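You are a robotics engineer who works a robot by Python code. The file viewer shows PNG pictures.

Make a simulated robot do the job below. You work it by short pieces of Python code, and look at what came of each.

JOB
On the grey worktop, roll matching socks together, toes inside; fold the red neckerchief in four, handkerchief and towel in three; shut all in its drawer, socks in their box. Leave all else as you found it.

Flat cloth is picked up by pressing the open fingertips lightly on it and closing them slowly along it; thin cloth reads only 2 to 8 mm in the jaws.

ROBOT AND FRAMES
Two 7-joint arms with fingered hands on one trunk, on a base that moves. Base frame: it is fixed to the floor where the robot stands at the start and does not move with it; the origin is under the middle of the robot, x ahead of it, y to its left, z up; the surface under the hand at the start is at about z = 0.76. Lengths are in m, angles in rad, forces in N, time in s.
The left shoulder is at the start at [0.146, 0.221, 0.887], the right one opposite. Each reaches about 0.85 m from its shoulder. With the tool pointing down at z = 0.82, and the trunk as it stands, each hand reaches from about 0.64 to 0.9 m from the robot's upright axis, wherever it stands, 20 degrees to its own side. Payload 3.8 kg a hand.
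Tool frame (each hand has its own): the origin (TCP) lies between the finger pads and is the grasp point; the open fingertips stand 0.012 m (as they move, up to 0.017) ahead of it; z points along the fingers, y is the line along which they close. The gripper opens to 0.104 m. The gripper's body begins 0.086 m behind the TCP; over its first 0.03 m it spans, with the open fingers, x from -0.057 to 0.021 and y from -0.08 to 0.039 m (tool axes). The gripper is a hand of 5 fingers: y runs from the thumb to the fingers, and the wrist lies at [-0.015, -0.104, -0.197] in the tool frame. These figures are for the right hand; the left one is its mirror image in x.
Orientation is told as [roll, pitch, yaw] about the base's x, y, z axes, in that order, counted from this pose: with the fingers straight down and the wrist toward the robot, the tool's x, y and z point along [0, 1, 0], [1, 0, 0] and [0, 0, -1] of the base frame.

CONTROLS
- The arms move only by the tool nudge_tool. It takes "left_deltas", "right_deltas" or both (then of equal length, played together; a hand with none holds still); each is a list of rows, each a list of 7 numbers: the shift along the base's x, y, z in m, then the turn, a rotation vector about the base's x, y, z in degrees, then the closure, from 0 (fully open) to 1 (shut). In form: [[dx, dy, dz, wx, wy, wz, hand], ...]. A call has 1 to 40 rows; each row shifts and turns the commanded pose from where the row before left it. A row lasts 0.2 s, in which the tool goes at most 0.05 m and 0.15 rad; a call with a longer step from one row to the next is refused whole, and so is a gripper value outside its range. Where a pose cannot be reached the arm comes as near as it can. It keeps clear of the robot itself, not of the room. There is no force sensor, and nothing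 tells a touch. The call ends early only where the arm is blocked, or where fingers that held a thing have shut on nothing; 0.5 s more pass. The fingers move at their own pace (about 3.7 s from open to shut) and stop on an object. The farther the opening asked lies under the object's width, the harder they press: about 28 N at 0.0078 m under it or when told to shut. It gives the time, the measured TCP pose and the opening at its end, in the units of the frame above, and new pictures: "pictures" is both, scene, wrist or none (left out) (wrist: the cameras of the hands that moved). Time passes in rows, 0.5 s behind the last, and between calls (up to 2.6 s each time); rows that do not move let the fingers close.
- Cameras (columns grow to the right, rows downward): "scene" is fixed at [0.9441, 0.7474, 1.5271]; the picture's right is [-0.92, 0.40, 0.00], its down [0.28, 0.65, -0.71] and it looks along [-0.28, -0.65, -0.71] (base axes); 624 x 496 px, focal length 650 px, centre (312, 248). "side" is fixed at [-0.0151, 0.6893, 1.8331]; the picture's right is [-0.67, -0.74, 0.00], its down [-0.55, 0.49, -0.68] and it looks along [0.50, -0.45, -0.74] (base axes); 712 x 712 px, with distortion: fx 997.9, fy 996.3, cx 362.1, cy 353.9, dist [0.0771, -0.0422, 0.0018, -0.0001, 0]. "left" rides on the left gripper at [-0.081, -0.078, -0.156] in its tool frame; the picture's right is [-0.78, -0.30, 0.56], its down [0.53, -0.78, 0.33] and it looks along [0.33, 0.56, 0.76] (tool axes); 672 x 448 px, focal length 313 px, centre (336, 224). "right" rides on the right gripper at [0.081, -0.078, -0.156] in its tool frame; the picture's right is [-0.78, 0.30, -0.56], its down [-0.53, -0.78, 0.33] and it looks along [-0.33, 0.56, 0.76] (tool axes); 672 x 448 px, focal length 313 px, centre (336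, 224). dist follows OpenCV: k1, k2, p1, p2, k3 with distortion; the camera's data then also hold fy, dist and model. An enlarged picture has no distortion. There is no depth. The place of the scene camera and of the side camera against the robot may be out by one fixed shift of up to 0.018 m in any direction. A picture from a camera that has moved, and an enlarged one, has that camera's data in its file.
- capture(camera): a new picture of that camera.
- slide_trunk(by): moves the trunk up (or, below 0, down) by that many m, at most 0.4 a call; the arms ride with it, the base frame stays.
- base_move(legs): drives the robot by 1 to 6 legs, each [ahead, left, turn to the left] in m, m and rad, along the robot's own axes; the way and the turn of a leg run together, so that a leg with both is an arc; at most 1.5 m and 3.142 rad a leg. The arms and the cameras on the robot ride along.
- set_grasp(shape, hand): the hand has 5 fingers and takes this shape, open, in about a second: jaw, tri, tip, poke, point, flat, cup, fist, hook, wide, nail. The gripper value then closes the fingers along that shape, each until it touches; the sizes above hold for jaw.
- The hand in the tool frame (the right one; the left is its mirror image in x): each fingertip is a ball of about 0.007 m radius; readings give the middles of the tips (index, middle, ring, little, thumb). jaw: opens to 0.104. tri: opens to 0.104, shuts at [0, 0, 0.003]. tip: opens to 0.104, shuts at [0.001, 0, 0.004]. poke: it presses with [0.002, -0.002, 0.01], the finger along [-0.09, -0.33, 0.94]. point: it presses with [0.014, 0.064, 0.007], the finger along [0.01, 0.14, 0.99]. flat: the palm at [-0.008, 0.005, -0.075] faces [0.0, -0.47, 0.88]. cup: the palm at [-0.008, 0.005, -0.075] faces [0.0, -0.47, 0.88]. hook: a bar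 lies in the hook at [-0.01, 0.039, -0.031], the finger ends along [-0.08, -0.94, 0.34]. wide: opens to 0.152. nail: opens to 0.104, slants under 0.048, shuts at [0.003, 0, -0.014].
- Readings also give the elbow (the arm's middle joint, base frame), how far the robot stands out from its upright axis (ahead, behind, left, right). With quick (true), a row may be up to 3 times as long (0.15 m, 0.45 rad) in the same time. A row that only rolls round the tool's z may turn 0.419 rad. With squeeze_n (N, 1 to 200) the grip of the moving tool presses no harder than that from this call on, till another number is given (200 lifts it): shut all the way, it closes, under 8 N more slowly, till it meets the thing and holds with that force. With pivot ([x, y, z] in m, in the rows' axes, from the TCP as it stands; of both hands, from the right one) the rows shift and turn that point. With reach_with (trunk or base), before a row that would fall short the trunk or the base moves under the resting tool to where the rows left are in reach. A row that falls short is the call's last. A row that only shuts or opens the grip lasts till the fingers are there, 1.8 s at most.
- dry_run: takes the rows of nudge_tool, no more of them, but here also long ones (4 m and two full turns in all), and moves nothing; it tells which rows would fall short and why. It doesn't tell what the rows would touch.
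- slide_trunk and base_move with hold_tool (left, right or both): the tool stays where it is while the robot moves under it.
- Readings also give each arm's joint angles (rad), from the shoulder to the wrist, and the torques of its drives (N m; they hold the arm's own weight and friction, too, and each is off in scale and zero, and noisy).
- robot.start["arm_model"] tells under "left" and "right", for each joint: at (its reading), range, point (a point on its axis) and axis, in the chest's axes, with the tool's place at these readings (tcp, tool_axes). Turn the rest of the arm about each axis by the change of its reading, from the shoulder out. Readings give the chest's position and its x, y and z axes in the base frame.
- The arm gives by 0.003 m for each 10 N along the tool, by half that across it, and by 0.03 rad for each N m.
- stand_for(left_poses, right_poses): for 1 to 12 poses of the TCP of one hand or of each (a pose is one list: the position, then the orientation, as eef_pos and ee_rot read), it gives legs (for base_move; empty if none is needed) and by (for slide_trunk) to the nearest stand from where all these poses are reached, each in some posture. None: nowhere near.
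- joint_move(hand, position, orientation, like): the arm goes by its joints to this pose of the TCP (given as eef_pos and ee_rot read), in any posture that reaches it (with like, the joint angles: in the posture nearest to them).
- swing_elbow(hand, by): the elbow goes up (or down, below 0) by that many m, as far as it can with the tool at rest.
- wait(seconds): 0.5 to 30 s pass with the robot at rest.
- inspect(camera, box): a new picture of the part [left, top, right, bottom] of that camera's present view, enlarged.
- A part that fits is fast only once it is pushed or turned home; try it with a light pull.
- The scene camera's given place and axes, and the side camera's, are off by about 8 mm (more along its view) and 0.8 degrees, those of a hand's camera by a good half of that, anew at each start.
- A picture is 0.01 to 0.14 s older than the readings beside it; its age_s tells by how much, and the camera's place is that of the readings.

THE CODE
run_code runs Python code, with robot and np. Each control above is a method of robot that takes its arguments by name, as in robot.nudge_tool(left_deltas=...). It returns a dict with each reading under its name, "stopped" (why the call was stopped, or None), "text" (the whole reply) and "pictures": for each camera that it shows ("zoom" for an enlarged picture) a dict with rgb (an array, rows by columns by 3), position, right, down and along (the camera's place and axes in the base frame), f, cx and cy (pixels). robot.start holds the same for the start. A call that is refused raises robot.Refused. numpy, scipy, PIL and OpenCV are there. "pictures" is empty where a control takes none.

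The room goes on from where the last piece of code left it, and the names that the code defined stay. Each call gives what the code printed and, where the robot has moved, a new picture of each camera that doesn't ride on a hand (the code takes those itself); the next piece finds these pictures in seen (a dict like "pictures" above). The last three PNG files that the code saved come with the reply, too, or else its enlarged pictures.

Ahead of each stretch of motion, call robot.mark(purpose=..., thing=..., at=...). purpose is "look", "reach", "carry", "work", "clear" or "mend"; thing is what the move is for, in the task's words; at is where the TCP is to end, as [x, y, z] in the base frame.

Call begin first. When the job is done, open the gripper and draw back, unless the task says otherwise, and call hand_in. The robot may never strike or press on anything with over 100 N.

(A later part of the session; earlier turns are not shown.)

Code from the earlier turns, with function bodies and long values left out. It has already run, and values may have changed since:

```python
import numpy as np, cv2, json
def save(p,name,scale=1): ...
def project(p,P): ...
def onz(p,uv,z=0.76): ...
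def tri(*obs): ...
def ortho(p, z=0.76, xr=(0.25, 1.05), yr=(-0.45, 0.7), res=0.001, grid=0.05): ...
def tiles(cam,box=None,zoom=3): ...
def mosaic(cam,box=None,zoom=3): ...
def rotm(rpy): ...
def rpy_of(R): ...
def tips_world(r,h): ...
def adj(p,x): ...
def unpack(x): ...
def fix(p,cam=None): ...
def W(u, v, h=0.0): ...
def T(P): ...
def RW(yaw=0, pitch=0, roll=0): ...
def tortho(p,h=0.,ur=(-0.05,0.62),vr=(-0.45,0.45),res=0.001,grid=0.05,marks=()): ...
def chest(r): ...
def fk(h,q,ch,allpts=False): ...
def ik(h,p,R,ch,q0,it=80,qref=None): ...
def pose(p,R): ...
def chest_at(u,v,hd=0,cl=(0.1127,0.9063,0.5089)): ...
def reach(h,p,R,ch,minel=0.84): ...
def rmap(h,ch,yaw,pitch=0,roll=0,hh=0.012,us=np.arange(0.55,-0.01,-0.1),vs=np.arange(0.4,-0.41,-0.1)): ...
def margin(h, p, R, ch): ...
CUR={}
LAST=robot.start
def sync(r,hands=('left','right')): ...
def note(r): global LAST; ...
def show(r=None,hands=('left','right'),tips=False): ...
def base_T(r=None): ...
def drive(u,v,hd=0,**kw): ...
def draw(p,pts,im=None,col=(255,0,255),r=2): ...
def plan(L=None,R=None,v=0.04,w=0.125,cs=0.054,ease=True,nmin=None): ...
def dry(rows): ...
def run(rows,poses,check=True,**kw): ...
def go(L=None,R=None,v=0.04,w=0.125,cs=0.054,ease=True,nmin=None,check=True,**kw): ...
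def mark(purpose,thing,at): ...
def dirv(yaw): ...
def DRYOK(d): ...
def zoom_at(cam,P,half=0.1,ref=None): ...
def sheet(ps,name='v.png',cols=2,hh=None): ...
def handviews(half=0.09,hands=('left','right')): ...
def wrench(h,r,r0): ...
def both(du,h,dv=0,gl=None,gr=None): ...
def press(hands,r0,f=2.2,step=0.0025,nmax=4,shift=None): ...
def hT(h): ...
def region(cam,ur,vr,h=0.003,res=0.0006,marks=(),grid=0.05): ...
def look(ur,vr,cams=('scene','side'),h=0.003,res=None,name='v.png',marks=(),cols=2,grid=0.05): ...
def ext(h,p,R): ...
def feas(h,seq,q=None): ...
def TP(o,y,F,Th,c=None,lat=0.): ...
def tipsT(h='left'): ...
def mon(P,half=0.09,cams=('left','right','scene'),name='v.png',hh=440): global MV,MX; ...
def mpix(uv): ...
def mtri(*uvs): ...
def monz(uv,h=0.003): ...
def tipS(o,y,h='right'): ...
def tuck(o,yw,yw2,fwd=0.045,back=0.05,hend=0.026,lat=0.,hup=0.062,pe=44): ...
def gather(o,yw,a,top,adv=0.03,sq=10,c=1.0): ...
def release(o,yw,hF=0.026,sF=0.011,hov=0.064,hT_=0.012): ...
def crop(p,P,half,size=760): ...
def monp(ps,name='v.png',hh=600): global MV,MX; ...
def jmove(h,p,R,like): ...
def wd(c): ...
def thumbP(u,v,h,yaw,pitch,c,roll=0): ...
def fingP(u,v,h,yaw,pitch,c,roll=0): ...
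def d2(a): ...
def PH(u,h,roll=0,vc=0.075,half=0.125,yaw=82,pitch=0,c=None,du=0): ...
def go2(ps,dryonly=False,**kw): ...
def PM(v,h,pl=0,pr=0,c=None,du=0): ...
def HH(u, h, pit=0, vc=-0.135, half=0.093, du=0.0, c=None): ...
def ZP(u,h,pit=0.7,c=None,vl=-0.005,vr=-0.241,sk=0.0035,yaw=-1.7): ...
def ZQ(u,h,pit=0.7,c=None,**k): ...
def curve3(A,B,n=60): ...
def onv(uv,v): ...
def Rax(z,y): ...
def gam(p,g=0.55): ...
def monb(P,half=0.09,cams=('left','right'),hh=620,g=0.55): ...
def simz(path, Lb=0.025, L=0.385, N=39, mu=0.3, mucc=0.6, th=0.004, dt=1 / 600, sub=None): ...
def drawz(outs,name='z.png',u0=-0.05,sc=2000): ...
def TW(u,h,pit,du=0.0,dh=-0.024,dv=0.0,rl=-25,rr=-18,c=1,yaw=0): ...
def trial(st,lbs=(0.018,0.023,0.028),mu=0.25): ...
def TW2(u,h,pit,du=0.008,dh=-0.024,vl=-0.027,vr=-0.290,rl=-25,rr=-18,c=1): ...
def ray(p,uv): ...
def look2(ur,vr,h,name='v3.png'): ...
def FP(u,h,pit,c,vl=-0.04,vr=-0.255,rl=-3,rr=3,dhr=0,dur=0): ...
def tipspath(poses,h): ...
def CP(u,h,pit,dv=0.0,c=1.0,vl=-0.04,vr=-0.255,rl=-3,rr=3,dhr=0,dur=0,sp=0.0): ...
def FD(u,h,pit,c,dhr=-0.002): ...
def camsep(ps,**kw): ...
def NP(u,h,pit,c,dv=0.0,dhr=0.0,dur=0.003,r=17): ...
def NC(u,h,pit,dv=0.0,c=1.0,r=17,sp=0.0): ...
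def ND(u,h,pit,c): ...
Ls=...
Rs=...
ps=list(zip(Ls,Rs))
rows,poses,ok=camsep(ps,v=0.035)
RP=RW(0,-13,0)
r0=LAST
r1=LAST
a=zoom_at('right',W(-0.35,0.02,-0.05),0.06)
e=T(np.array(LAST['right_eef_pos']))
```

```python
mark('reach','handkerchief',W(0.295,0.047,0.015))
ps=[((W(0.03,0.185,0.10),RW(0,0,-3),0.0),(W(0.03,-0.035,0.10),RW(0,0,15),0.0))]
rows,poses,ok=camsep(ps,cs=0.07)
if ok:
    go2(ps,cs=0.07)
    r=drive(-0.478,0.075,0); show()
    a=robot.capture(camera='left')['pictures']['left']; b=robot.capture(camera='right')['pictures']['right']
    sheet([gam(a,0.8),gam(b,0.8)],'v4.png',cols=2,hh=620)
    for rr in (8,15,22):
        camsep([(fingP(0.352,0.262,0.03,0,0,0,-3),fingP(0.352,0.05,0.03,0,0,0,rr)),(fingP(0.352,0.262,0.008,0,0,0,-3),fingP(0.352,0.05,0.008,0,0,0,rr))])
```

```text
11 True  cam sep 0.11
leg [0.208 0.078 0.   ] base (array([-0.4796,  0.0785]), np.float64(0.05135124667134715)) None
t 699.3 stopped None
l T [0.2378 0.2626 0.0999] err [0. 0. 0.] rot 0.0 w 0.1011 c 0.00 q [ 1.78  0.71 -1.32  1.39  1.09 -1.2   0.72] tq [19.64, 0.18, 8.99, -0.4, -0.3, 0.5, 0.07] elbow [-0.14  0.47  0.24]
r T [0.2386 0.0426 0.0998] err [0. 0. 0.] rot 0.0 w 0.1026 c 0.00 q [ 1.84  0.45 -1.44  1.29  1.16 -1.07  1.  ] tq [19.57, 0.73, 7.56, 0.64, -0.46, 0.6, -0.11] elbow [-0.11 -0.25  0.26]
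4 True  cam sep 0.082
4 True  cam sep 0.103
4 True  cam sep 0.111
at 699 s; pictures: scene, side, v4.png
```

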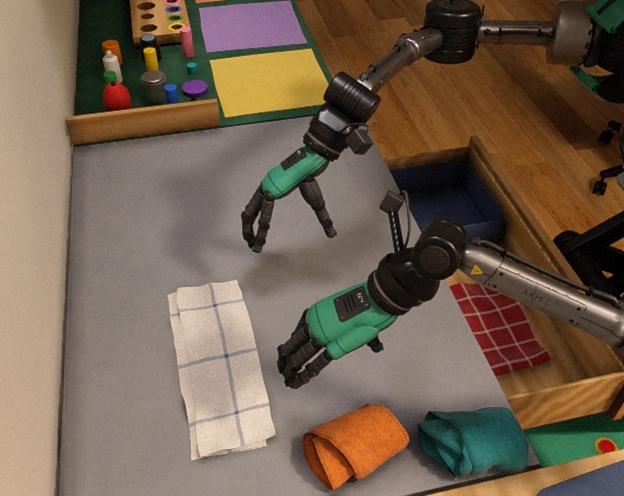

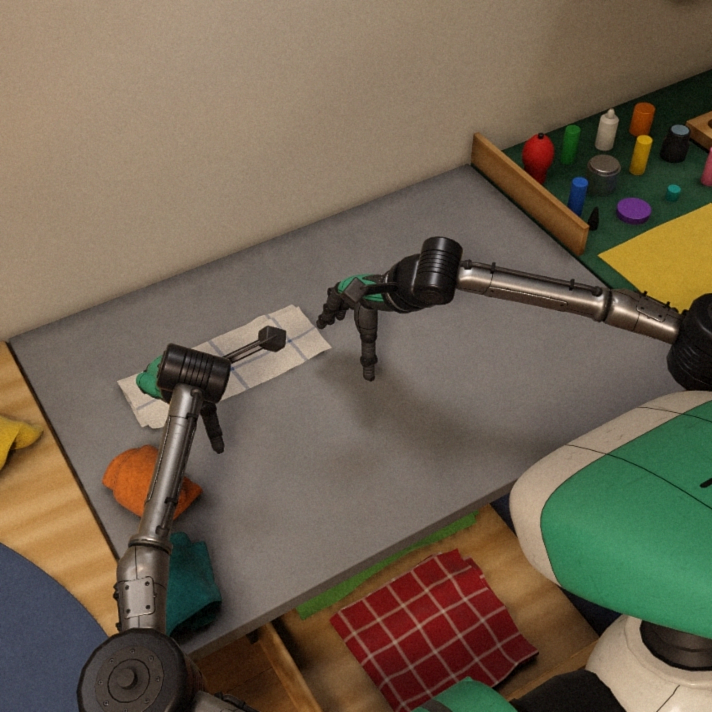

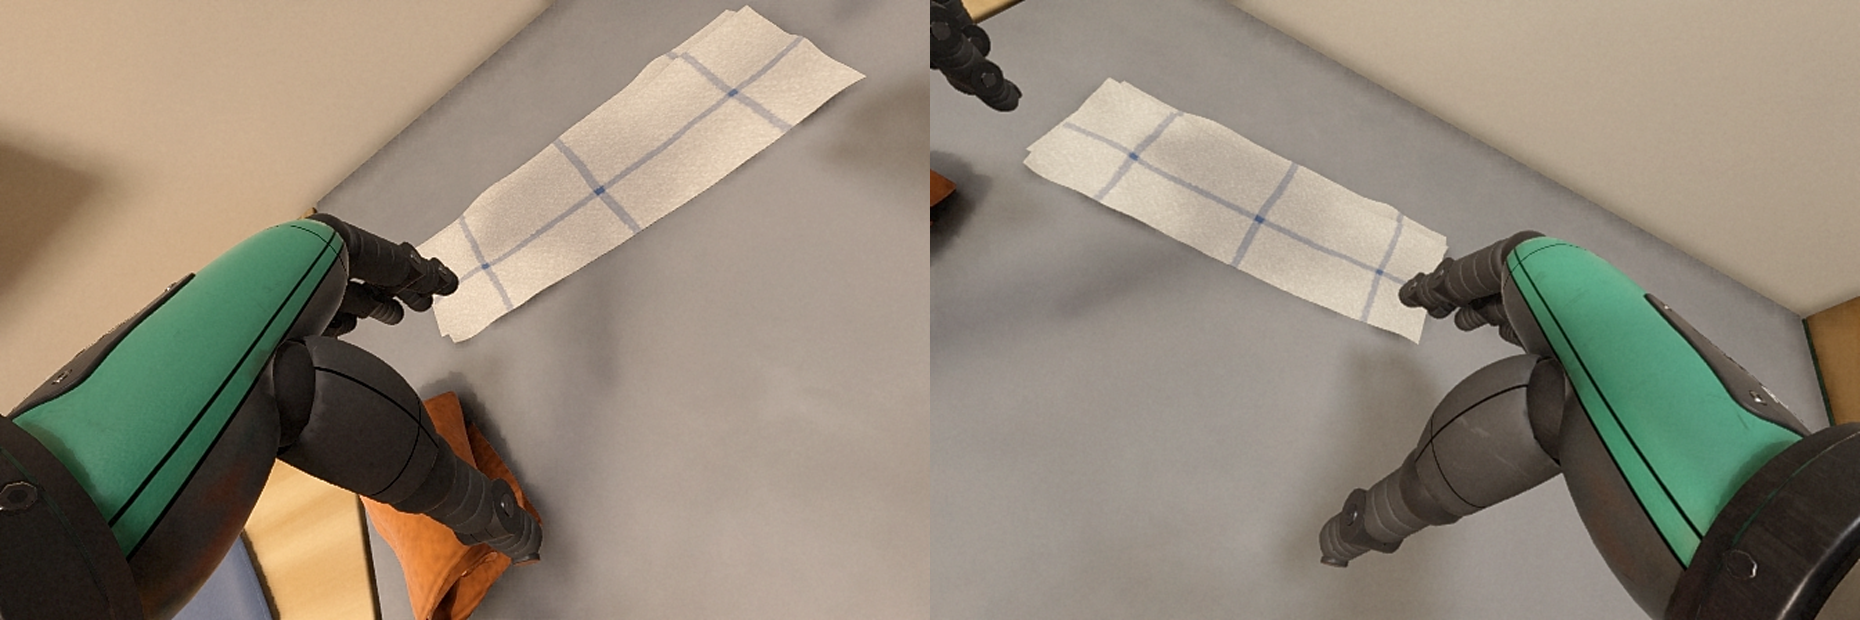

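```python
def HP(u,h,pit,c,dv=0.0,dhr=0.0,r=3):
    return (fingP(u,0.263+dv,h,0,pit,c,-r),fingP(u+0.002,0.05+dv,h+dhr,0,pit,c,r+1))
ps=[HP(0.354,0.03,0,0.0)]
rows,poses,ok=camsep(ps+[HP(0.355,0.008,0,0.0)])
if ok:
    go2(ps,v=0.03); r0=LAST
    go2([HP(0.355,0.009,0,0.0)],v=0.012); show()
    for h in ('left','right'): print(h,wrench(h,LAST,r0).round(1),tipsT(h).round(4))
    look((0.2,0.47),(-0.05,0.40),cams=('scene','left','right'),h=0.003,name='v3.png',cols=3)
```

```text
4 True  cam sep 0.071
t 701.6 stopped None
l T [0.2951 0.2632 0.0132] err [-0.9  0.1  0.2] rot 0.2 w 0.1011 c 0.00 q [ 1.66  0.5  -1.33  0.98  1.06 -1.    0.57] tq [21.09, 0.64, 6.56, 0.57, -0.36, 0.7, 0.13] elbow [-0.12  0.41  0.21]
r T [0.2972 0.0501 0.0146] err [-0.8  0.5  1.6] rot 0.5 w 0.1026 c 0.00 q [ 1.76  0.1  -1.51  0.73  1.08 -0.97  0.77] tq [19.14, 0.35, 4.11, 0.96, -0.4, 0.46, -0.07] elbow [-0.09 -0.15  0.23]
left [-1.5 -0.   1.9] [[0.3523 0.2567 0.0106]
 [0.3538 0.2743 0.0084]
 [0.3538 0.2904 0.0113]
 [0.3514 0.3075 0.0299]
 [0.2353 0.2625 0.0116]]
right [ 0.3 -0.2  2.1] [[0.3517 0.0563 0.0106]
 [0.3562 0.0395 0.0101]
 [0.3573 0.0238 0.0133]
 [0.3521 0.0068 0.0288]
 [0.2381 0.0493 0.0127]]
at 702 s; pictures: scene, side, v3.png
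```

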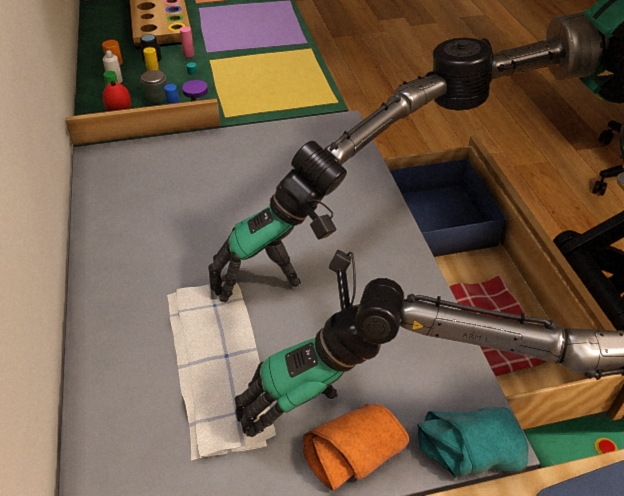

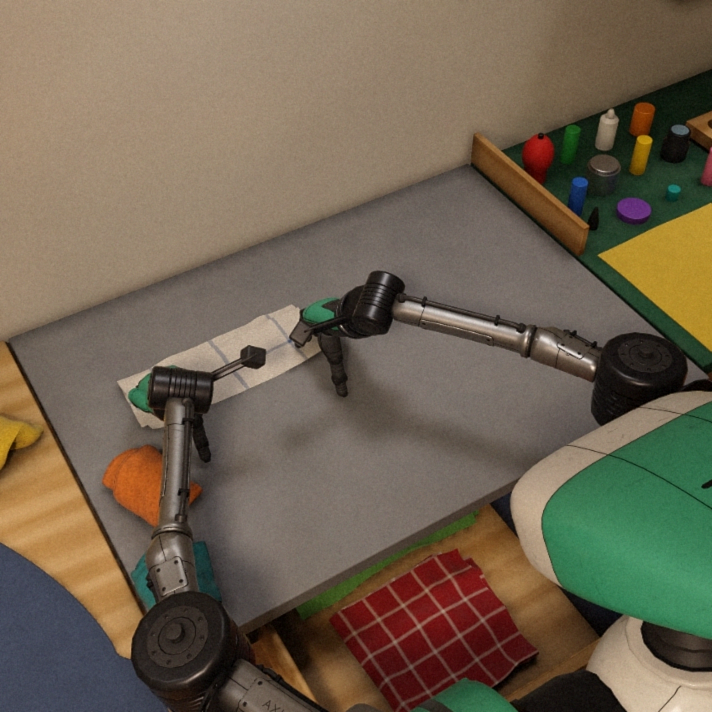

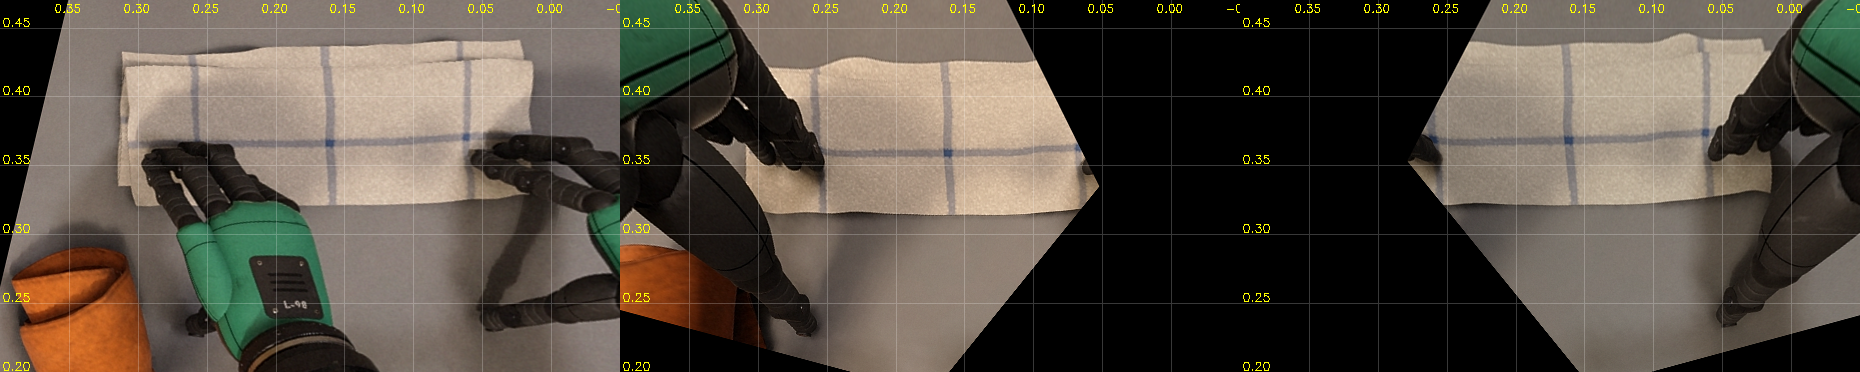

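```python
ps_=[zoom_at('scene',W(0.375,0.305,0.003),0.075),zoom_at('side',W(0.37,0.03,0.003),0.08),zoom_at('right',W(0.345,0.035,0.003),0.04),zoom_at('left',W(0.335,0.29,0.003),0.04)]
sheet(ps_,'v4.png',cols=2,hh=600)
```

```text
at 702 s; pictures: v4.png
```

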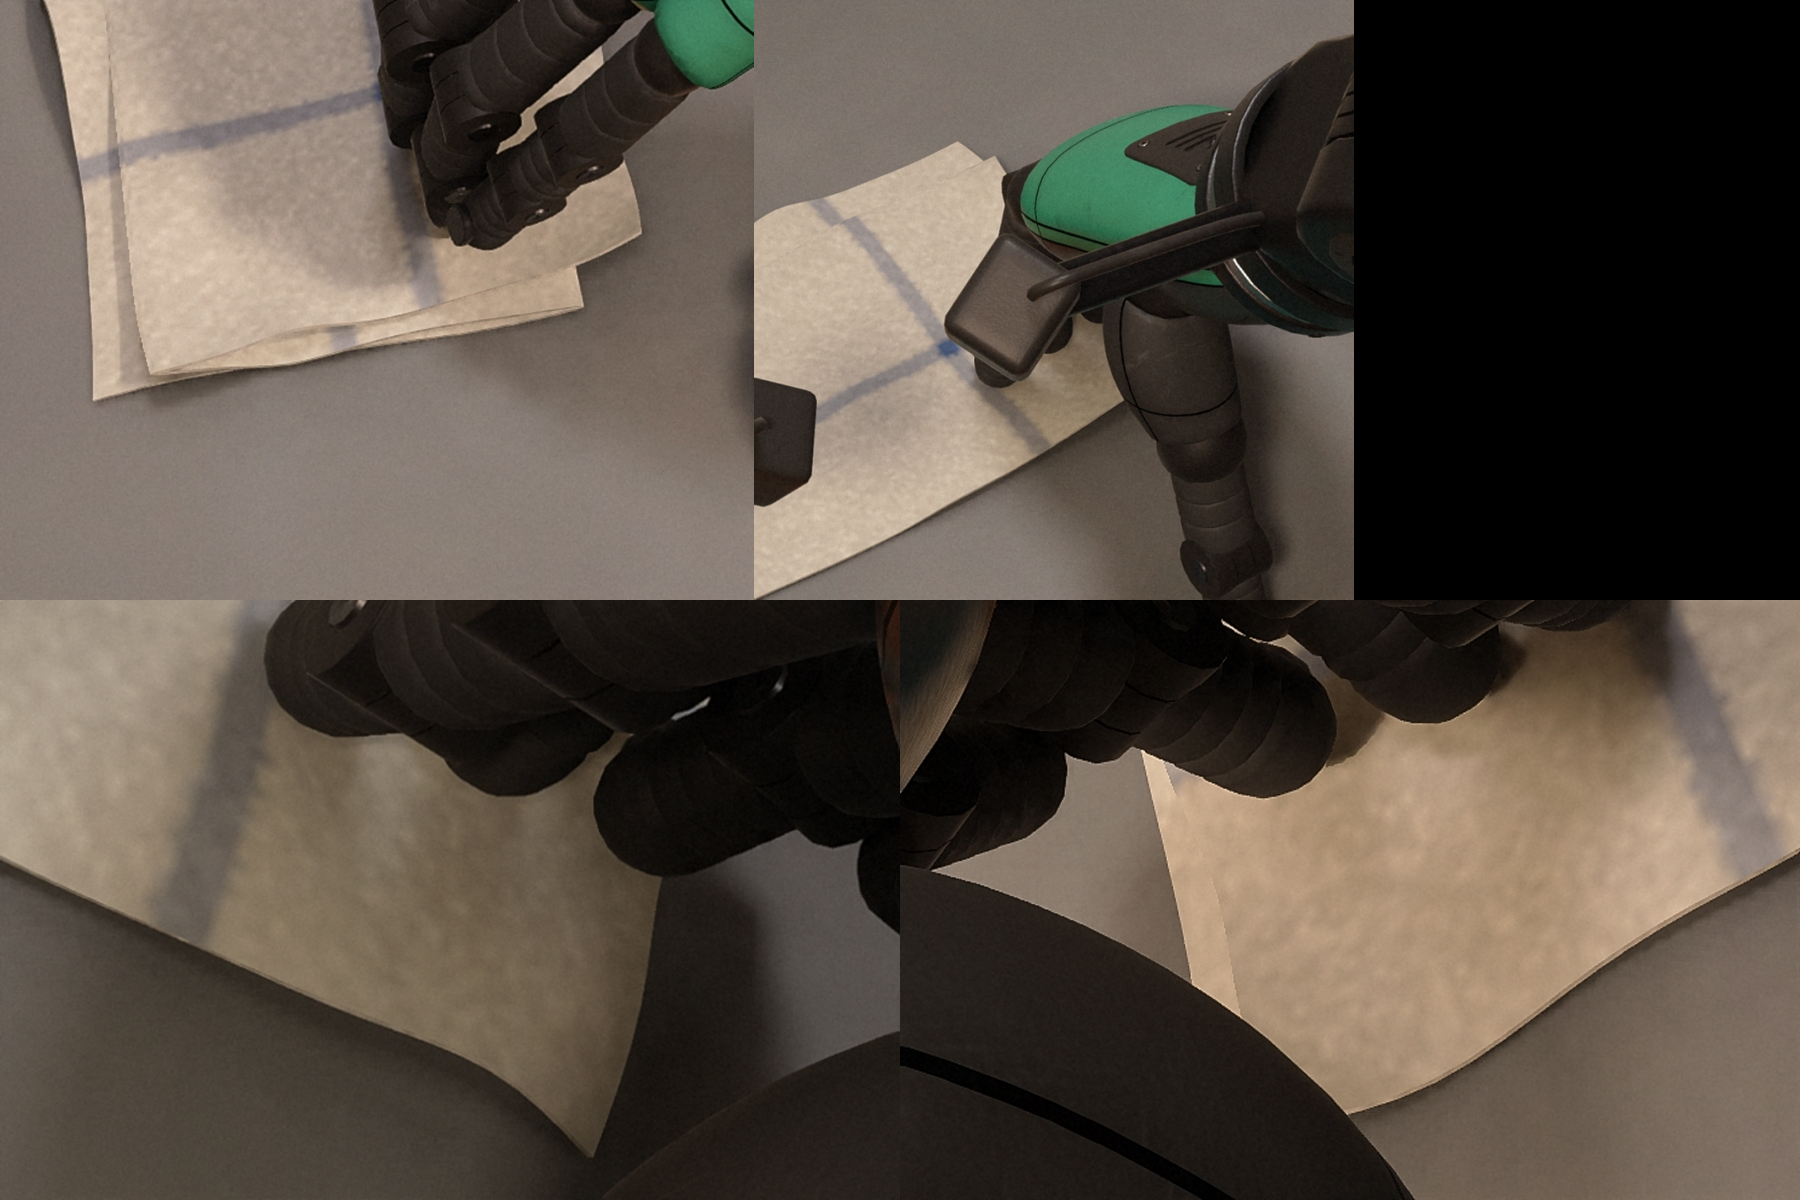

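```python
def HP(u,h,pit,c,dv=0.0,dhr=0.0,r=3,dur=0.005):
    return (fingP(u,0.263+dv,h,0,pit,c,-r),fingP(u+dur,0.05+dv,h+dhr,0,pit,c,r+1))
DH=-0.066
ps=[HP(0.357,0.015,0,0.0),HP(0.365,0.015,0,0.0),HP(0.366,0.0078,0,0.0)]
ps2=[HP(0.32,0.0078,0,0.0,dv=-0.035),HP(0.24,0.0075,0,0.0,dv=-0.062),HP(0.16,0.0072,0,0.0,dv=DH),HP(0.095,0.0072,1,0.0,dv=DH)]
rows,poses,ok=camsep(ps+ps2,v=0.02)
if ok:
    go2(ps,v=0.008,ease=False)
    for h in ('left','right'): print(h,wrench(h,LAST,r0).round(1),tipsT(h)[:2].round(4))
    mark('carry','handkerchief',W(-0.11,-0.016,-0.12))
    go2(ps2,v=0.022); show()
    for h in ('left','right'): print(h,tipsT(h).round(4))
    look((-0.05,0.25),(-0.10,0.35),cams=('scene','left','right'),h=0.003,name='v3.png',cols=3)
```

```text
17 True  cam sep 0.071
left [-2.1 -0.1  2.2] [[0.363  0.2562 0.01  ]
 [0.3644 0.2738 0.0078]]
right [-0.3 -0.5  4.8] [[0.3667 0.0562 0.0104]
 [0.371  0.0391 0.0109]]
t 706.2 stopped None
l T [0.0353 0.1965 0.0106] err [-0.7 -0.6  0.4] rot 0.3 w 0.1011 c 0.00 q [ 1.55  0.99 -1.42  2.25  0.74 -1.35  1.34] tq [13.0, 0.78, 7.73, -0.41, -0.57, 0.06, 0.06] elbow [-0.2   0.52  0.21]
r T [ 0.04   -0.0161  0.0113] err [-0.9  0.3  1.1] rot 0.5 w 0.1022 c 0.00 q [ 1.74  0.89 -1.62  2.2   0.76 -1.3   1.45] tq [12.31, 0.59, 6.86, 0.95, -0.61, 0.08, -0.04] elbow [-0.18 -0.35  0.23]
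left [[ 0.0926  0.19    0.0091]
 [ 0.0941  0.2076  0.0068]
 [ 0.0941  0.2237  0.0096]
 [ 0.0913  0.2409  0.0282]
 [-0.0244  0.1958  0.008 ]]
right [[ 0.0946 -0.0101  0.0083]
 [ 0.0983 -0.0267  0.0078]
 [ 0.1001 -0.0426  0.011 ]
 [ 0.0959 -0.0608  0.0271]
 [-0.019  -0.0167  0.0084]]
at 706 s; pictures: scene, side, v3.png
```

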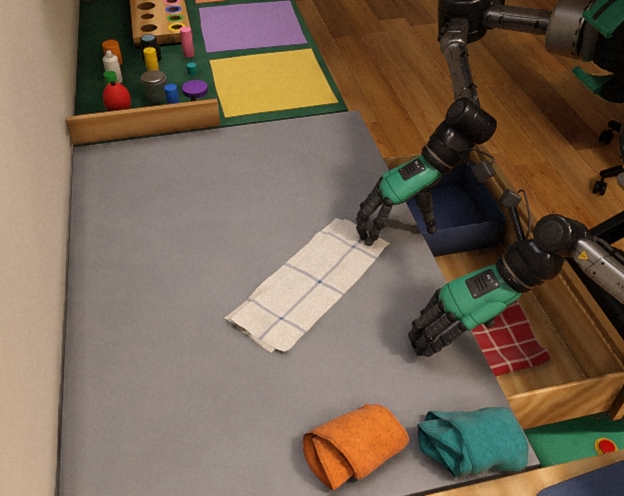

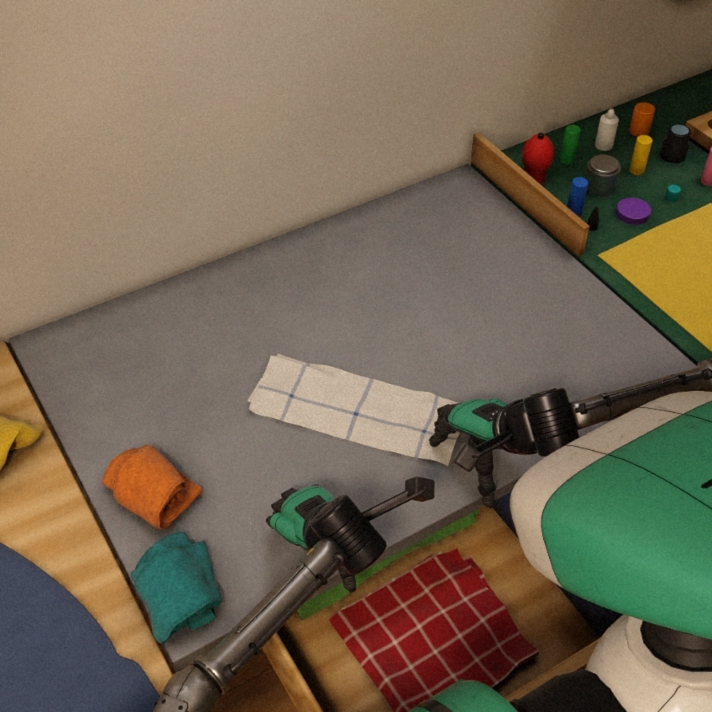

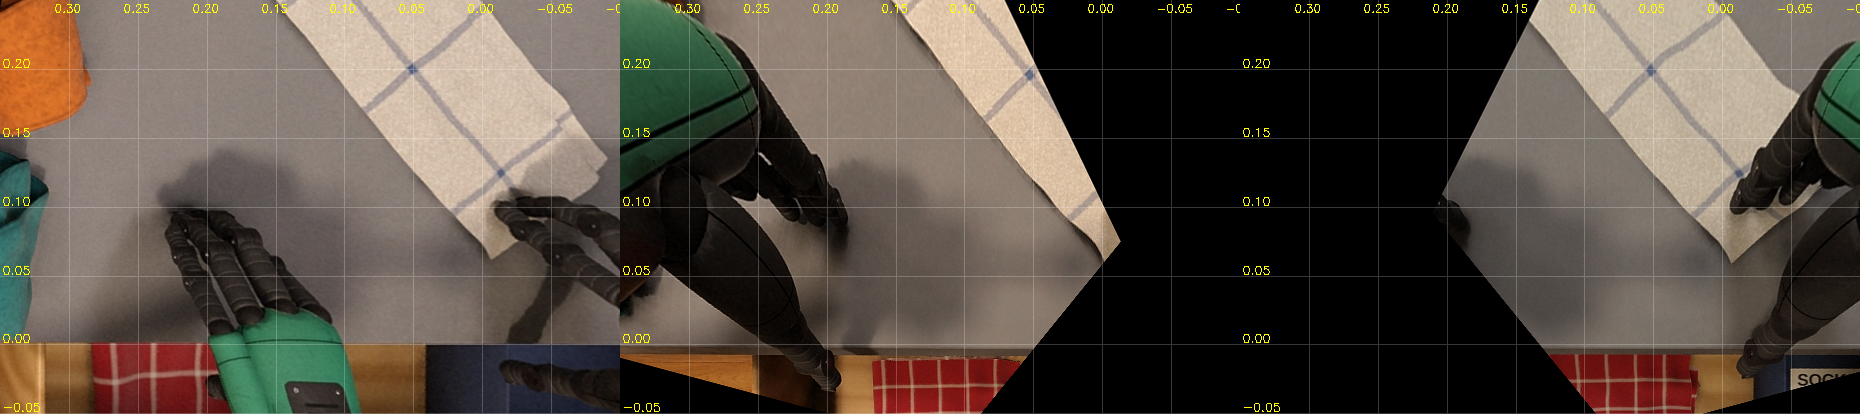

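```python
look((0.0,0.40),(-0.15,0.30),cams=('scene','side'),h=0.003,name='v3.png',cols=2,res=0.0005)
```

```text
at 706 s; pictures: v3.png
```

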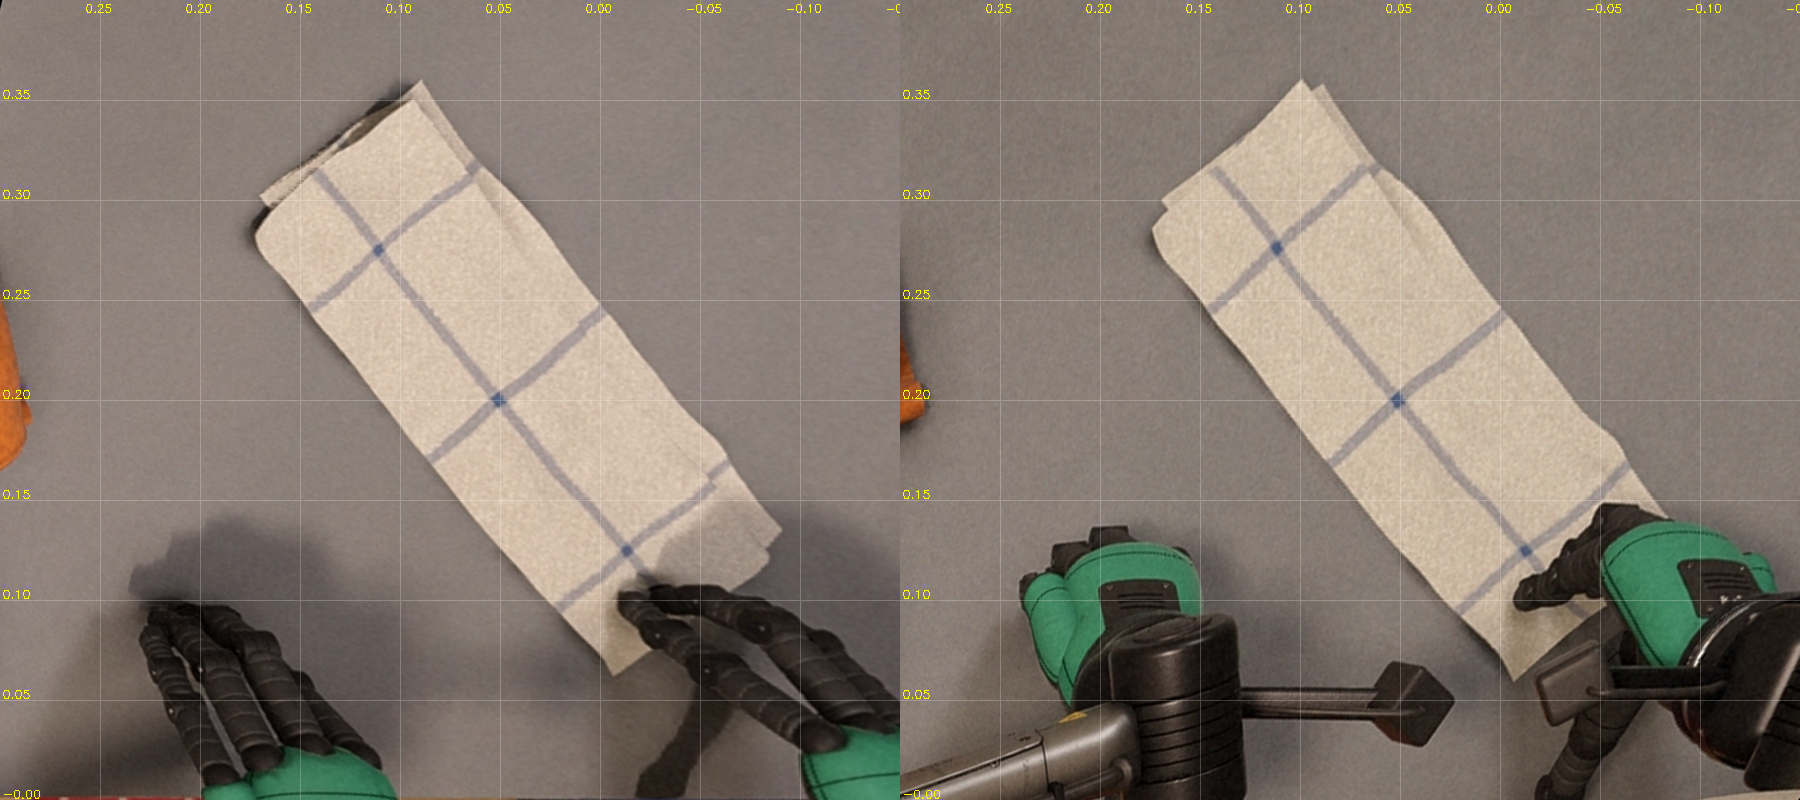

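```python
piv=np.array([0.098,-0.027])
def LP(a,h):  # a: angle still to turn, degrees; nominal finger point lies 0.011 inside the middle finger
    t=np.radians(a+1.3); q=piv+0.229*np.array([np.sin(t),np.cos(t)]); return fingP(q[0],q[1],h,-a,0,0.0,-3)
mark('mend','handkerchief',LP(0,0.006)[0])
wp=[fingP(0.13,0.195,0.035,-10,0,0.0,-3),LP(50.6,0.03)]
rows,poses=plan(wp+[LP(50.6,0.006)],None); d=dry(rows); print(DRYOK(d))
go(L=wp); r0=LAST
go(L=[LP(50.6,0.0065)],v=0.012); print(wrench('left',LAST,r0).round(1),tipsT('left').round(4))
r=LAST
if wrench('left',LAST,r0)[2]<2.5: r=press(('left',),r0,f=2.5,step=0.0015,nmax=3)
hL=T(CUR['left'][0])[2]-0.004; print('h',hL)
a=zoom_at('left',W(0.28,0.115,0.003),0.06); save(a,'s1.png')
```

```text
True
[ 0.4  0.4 -0.6] [[0.2717 0.1117 0.0083]
 [0.2862 0.1217 0.006 ]
 [0.2987 0.1319 0.0089]
 [0.3103 0.1446 0.0275]
 [0.202  0.2058 0.0088]]
{'left': (np.float64(0.009), 0.0092, np.float64(-0.1))}
{'left': (np.float64(0.0075), 0.0084, np.float64(1.4))}
{'left': (np.float64(0.006), 0.0079, np.float64(3.2))}
h 0.001994518139018412
at 711 s; pictures: scene, side, s1.png
```

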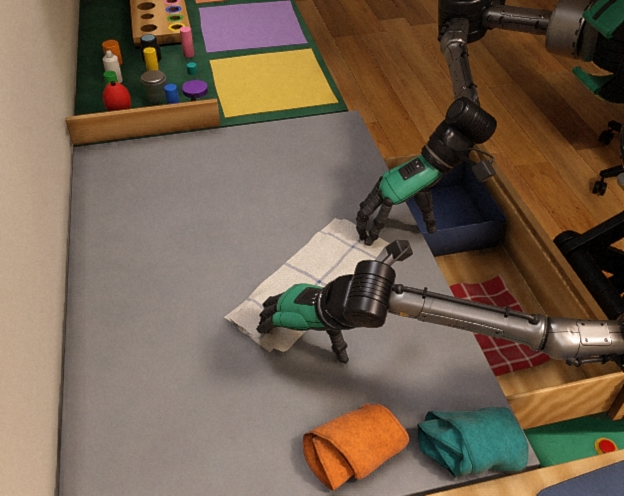

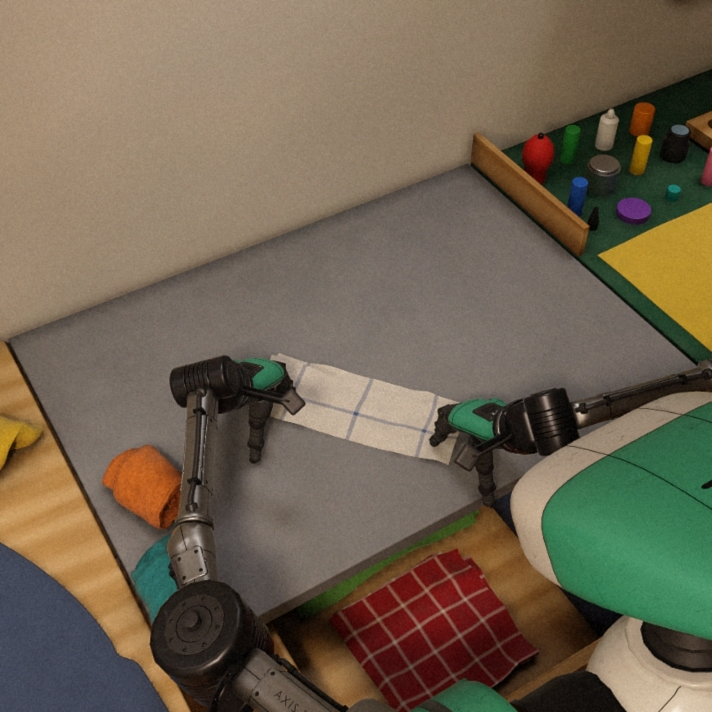

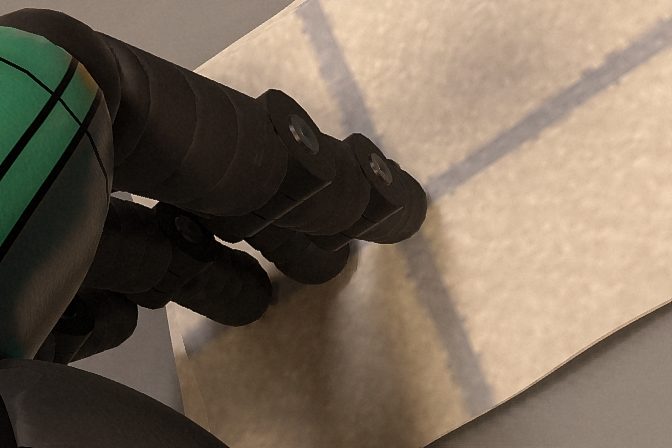

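```python
def LP(a,h,pit=-1):
    t=np.radians(a+1.3); q=piv+0.229*np.array([np.sin(t),np.cos(t)]); return fingP(q[0],q[1],h,-a,pit,0.0,-3)
go(L=[LP(a,0.002) for a in (42,33,25)],v=0.018); show(hands=('left',)); print(tipsT('left')[:2].round(4))
e=(np.array(LAST['left_eef_pos'])-CUR['left'][0])[2]
hh_=0.002+np.clip(e-0.002,-0.002,0.003); print('next h',hh_)
go(L=[LP(a,hh_) for a in (17,8,0)],v=0.018); show(); print(tipsT('left')[:2].round(4),tipsT('right')[:2].round(4))
look((-0.05,0.25),(-0.10,0.35),cams=('scene','left','right'),h=0.003,name='v3.png',cols=3)
```

```text
t 713.2 stopped None
l T [0.1467 0.2023 0.0102] err [ 0.3 -1.1  3.2] rot 0.9 w 0.098 c 0.00 q [ 1.64  0.86 -1.43  1.73  1.15 -0.96  0.53] tq [14.91, 1.27, 6.45, -0.27, -0.08, -0.17, 0.08] elbow [-0.17  0.5   0.21]
[[0.1957 0.1721 0.0076]
 [0.2036 0.1871 0.0061]]
next h 0.0031763982656424217
t 715.3 stopped None
l T [0.0448 0.2016 0.0116] err [ 0.4 -0.7  3.4] rot 1.1 w 0.0984 c 0.00 q [ 1.59  0.99 -1.45  2.21  0.78 -1.31  1.31] tq [10.5, 0.6, 4.5, -0.28, 0.3, -0.46, 0.01] elbow [-0.2   0.53  0.21]
r T [ 0.0403 -0.017   0.0113] err [-0.8 -0.6  1.1] rot 0.4 w 0.1026 c 0.00 q [ 1.74  0.89 -1.62  2.2   0.76 -1.3   1.45] tq [13.37, 0.62, 6.83, 1.17, -0.76, 0.02, -0.05] elbow [-0.18 -0.35  0.23]
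[[0.102  0.195  0.0093]
 [0.1046 0.2125 0.0064]] [[ 0.0954 -0.0113  0.0095]
 [ 0.0995 -0.0265  0.0085]]
at 715 s; pictures: scene, side, v3.png
```

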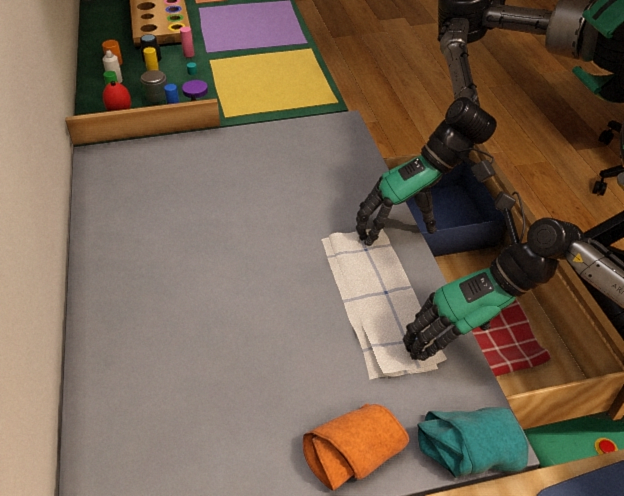

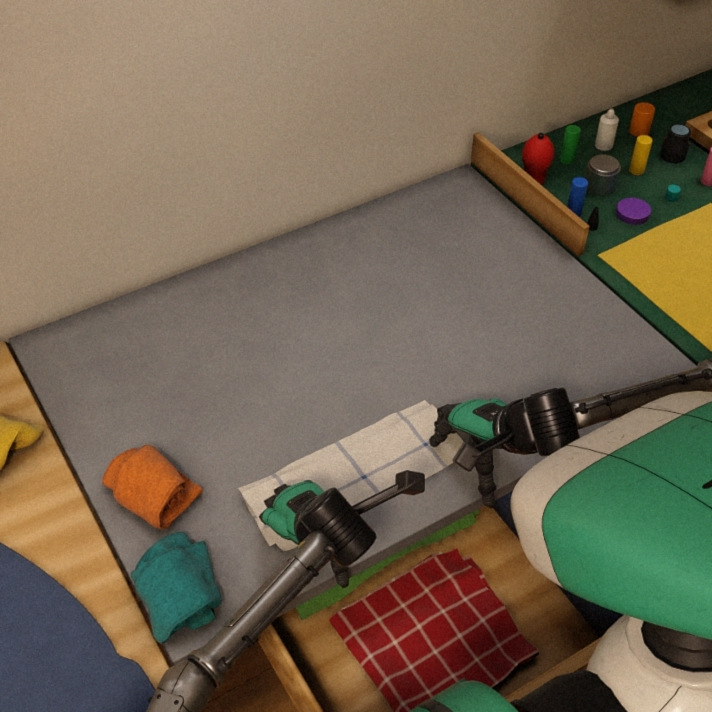

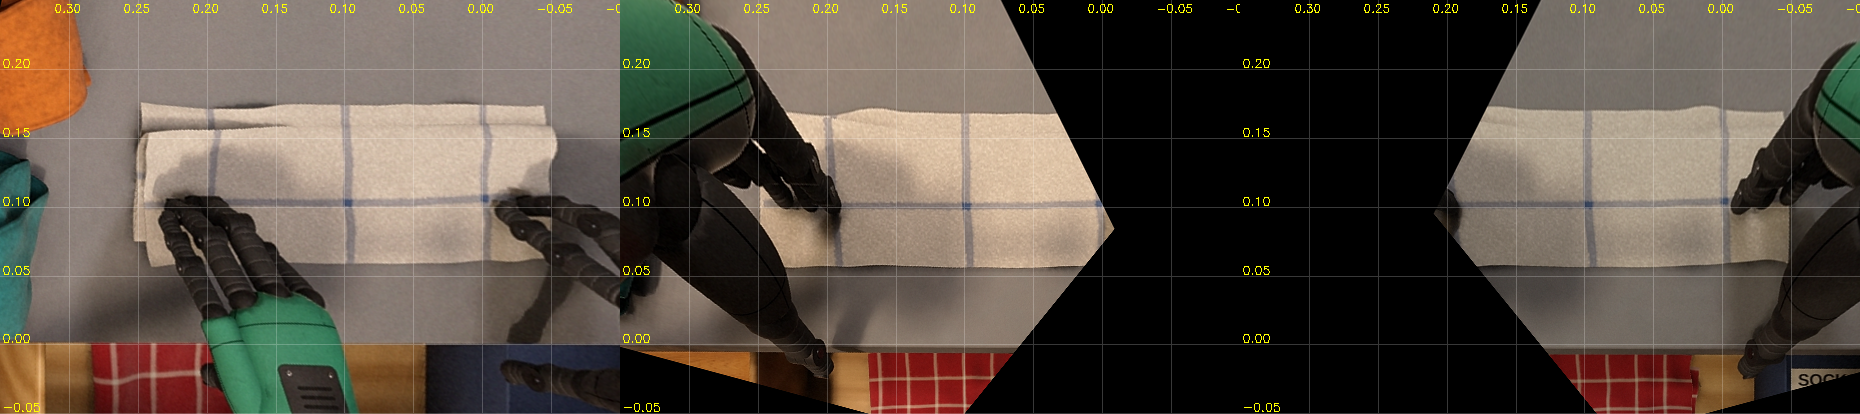

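```python
def HP(u,h,pit,c,dv=0.0,dhr=0.002,r=3,dur=-0.005):
    return (fingP(u,0.2025+dv,h,0,pit,c,-r),fingP(u+dur,-0.016+dv,h+dhr,0,pit,c,r+1))
def HC(u,h,pit,dv=0.0,c=1.0,r=0,sp=0.0):
    return ((W(u,0.2025+dv+sp,h),RW(0,pit,-r),c),(W(u,-0.016+dv-sp,h),RW(0,pit,r),c))
sl=[HP(0.085,0.0042,12,0.0),HP(0.064,0.0045,25,0.04),HP(0.042,0.005,38,0.16),HP(0.02,0.0052,46,0.32,dur=-0.003),HP(0.003,0.0055,49,0.42,dur=-0.001)]
rest=[HP(-0.003,0.009,36,1.0),HC(-0.03,0.06,28),HC(-0.06,0.075,20),HC(-0.05,-0.03,22),HC(-0.115,-0.115,8),HP(-0.11,-0.125,-4,0.5)]
camsep(sl,v=0.015,w=0.07,cs=0.04); camsep(sl+rest)
```

```text
18 True  cam sep 0.076
42 False left hand would fall short: row 22, 23, 24, 25, 26 (row 22: joint 4 at its end (1 is at the shoulder); short by 0.004 m and 0.017 rad; the last pose is in reach with the trunk moved by 0.05 m; with reach_with the robot looks for a place from which the rows are in reach)
right hand would fall short: row 24, 25, 26 (row 24: joint 4 at its end (1 is at the shoulder); short by 0.024 m and 0.087 rad; t cam sep 0.056
at 715 s; pictures: scene, side
```

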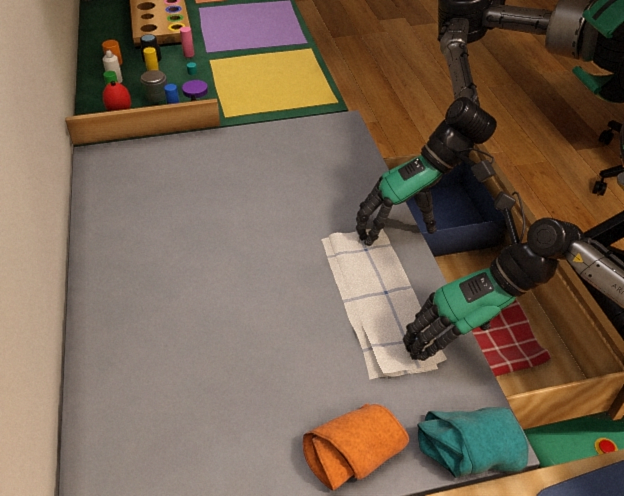

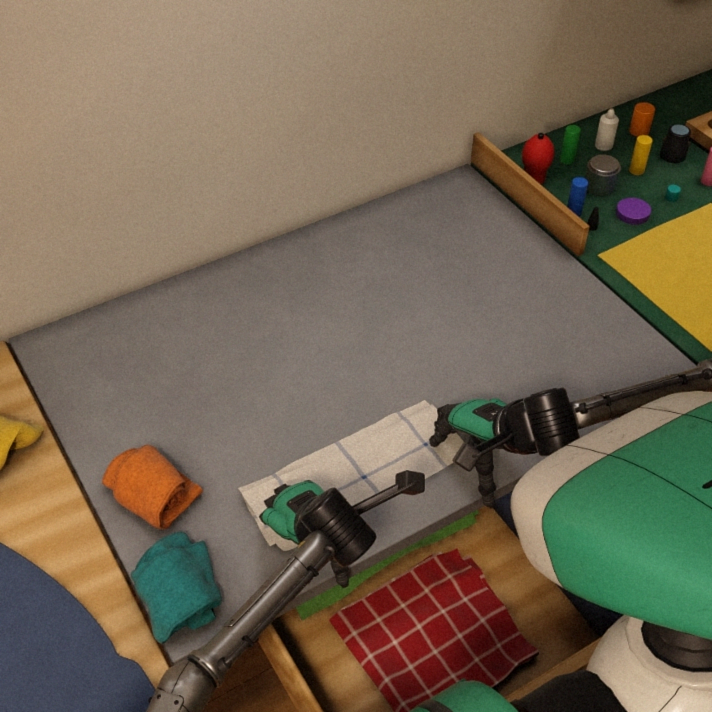

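```python
mark('carry','handkerchief',W(-0.11,-0.016,-0.12))
go2(sl,v=0.015,w=0.07,cs=0.04); show()
for h in ('left','right'): print(h,tipsT(h).round(4))
a=zoom_at('left',W(-0.015,0.19,-0.01),0.08); b=zoom_at('right',W(-0.015,-0.005,-0.01),0.08); sheet([gam(a,0.7),gam(b,0.7)],'v4.png',cols=2,hh=600)
monb(W(0.02,0.10,0.0),0.18,cams=('scene','side'),hh=700,g=0.8)
```

```text
t 719.4 stopped None
l T [-0.0255  0.2023 -0.0198] err [-1.1 -0.2  0.1] rot 0.1 w 0.0597 c 0.42 q [ 1.13  1.06 -1.85  2.41 -0.92 -1.5   1.87] tq [7.59, 3.15, 3.98, 3.21, -0.93, -0.31, 0.1] elbow [-0.26  0.54  0.14]
r T [-0.0262 -0.0166 -0.0174] err [-0.9 -0.2  0.5] rot 0.2 w 0.0597 c 0.42 q [ 1.4   0.87 -2.09  2.39 -0.8  -1.66  1.92] tq [8.76, 1.54, 4.21, 4.17, -1.24, -0.41, -0.12] elbow [-0.21 -0.35  0.15]
left [[ 0.0007  0.1965  0.0065]
 [ 0.0034  0.2121  0.0068]
 [-0.0001  0.2299  0.0077]
 [-0.0067  0.2447  0.0144]
 [-0.0473  0.2023 -0.0499]]
right [[ 0.001  -0.0105  0.0082]
 [ 0.0017 -0.0274  0.0074]
 [-0.     -0.0434  0.0091]
 [-0.0073 -0.0597  0.0177]
 [-0.0484 -0.0165 -0.0471]]
at 720 s; pictures: scene, side, v4.png, v.png
```

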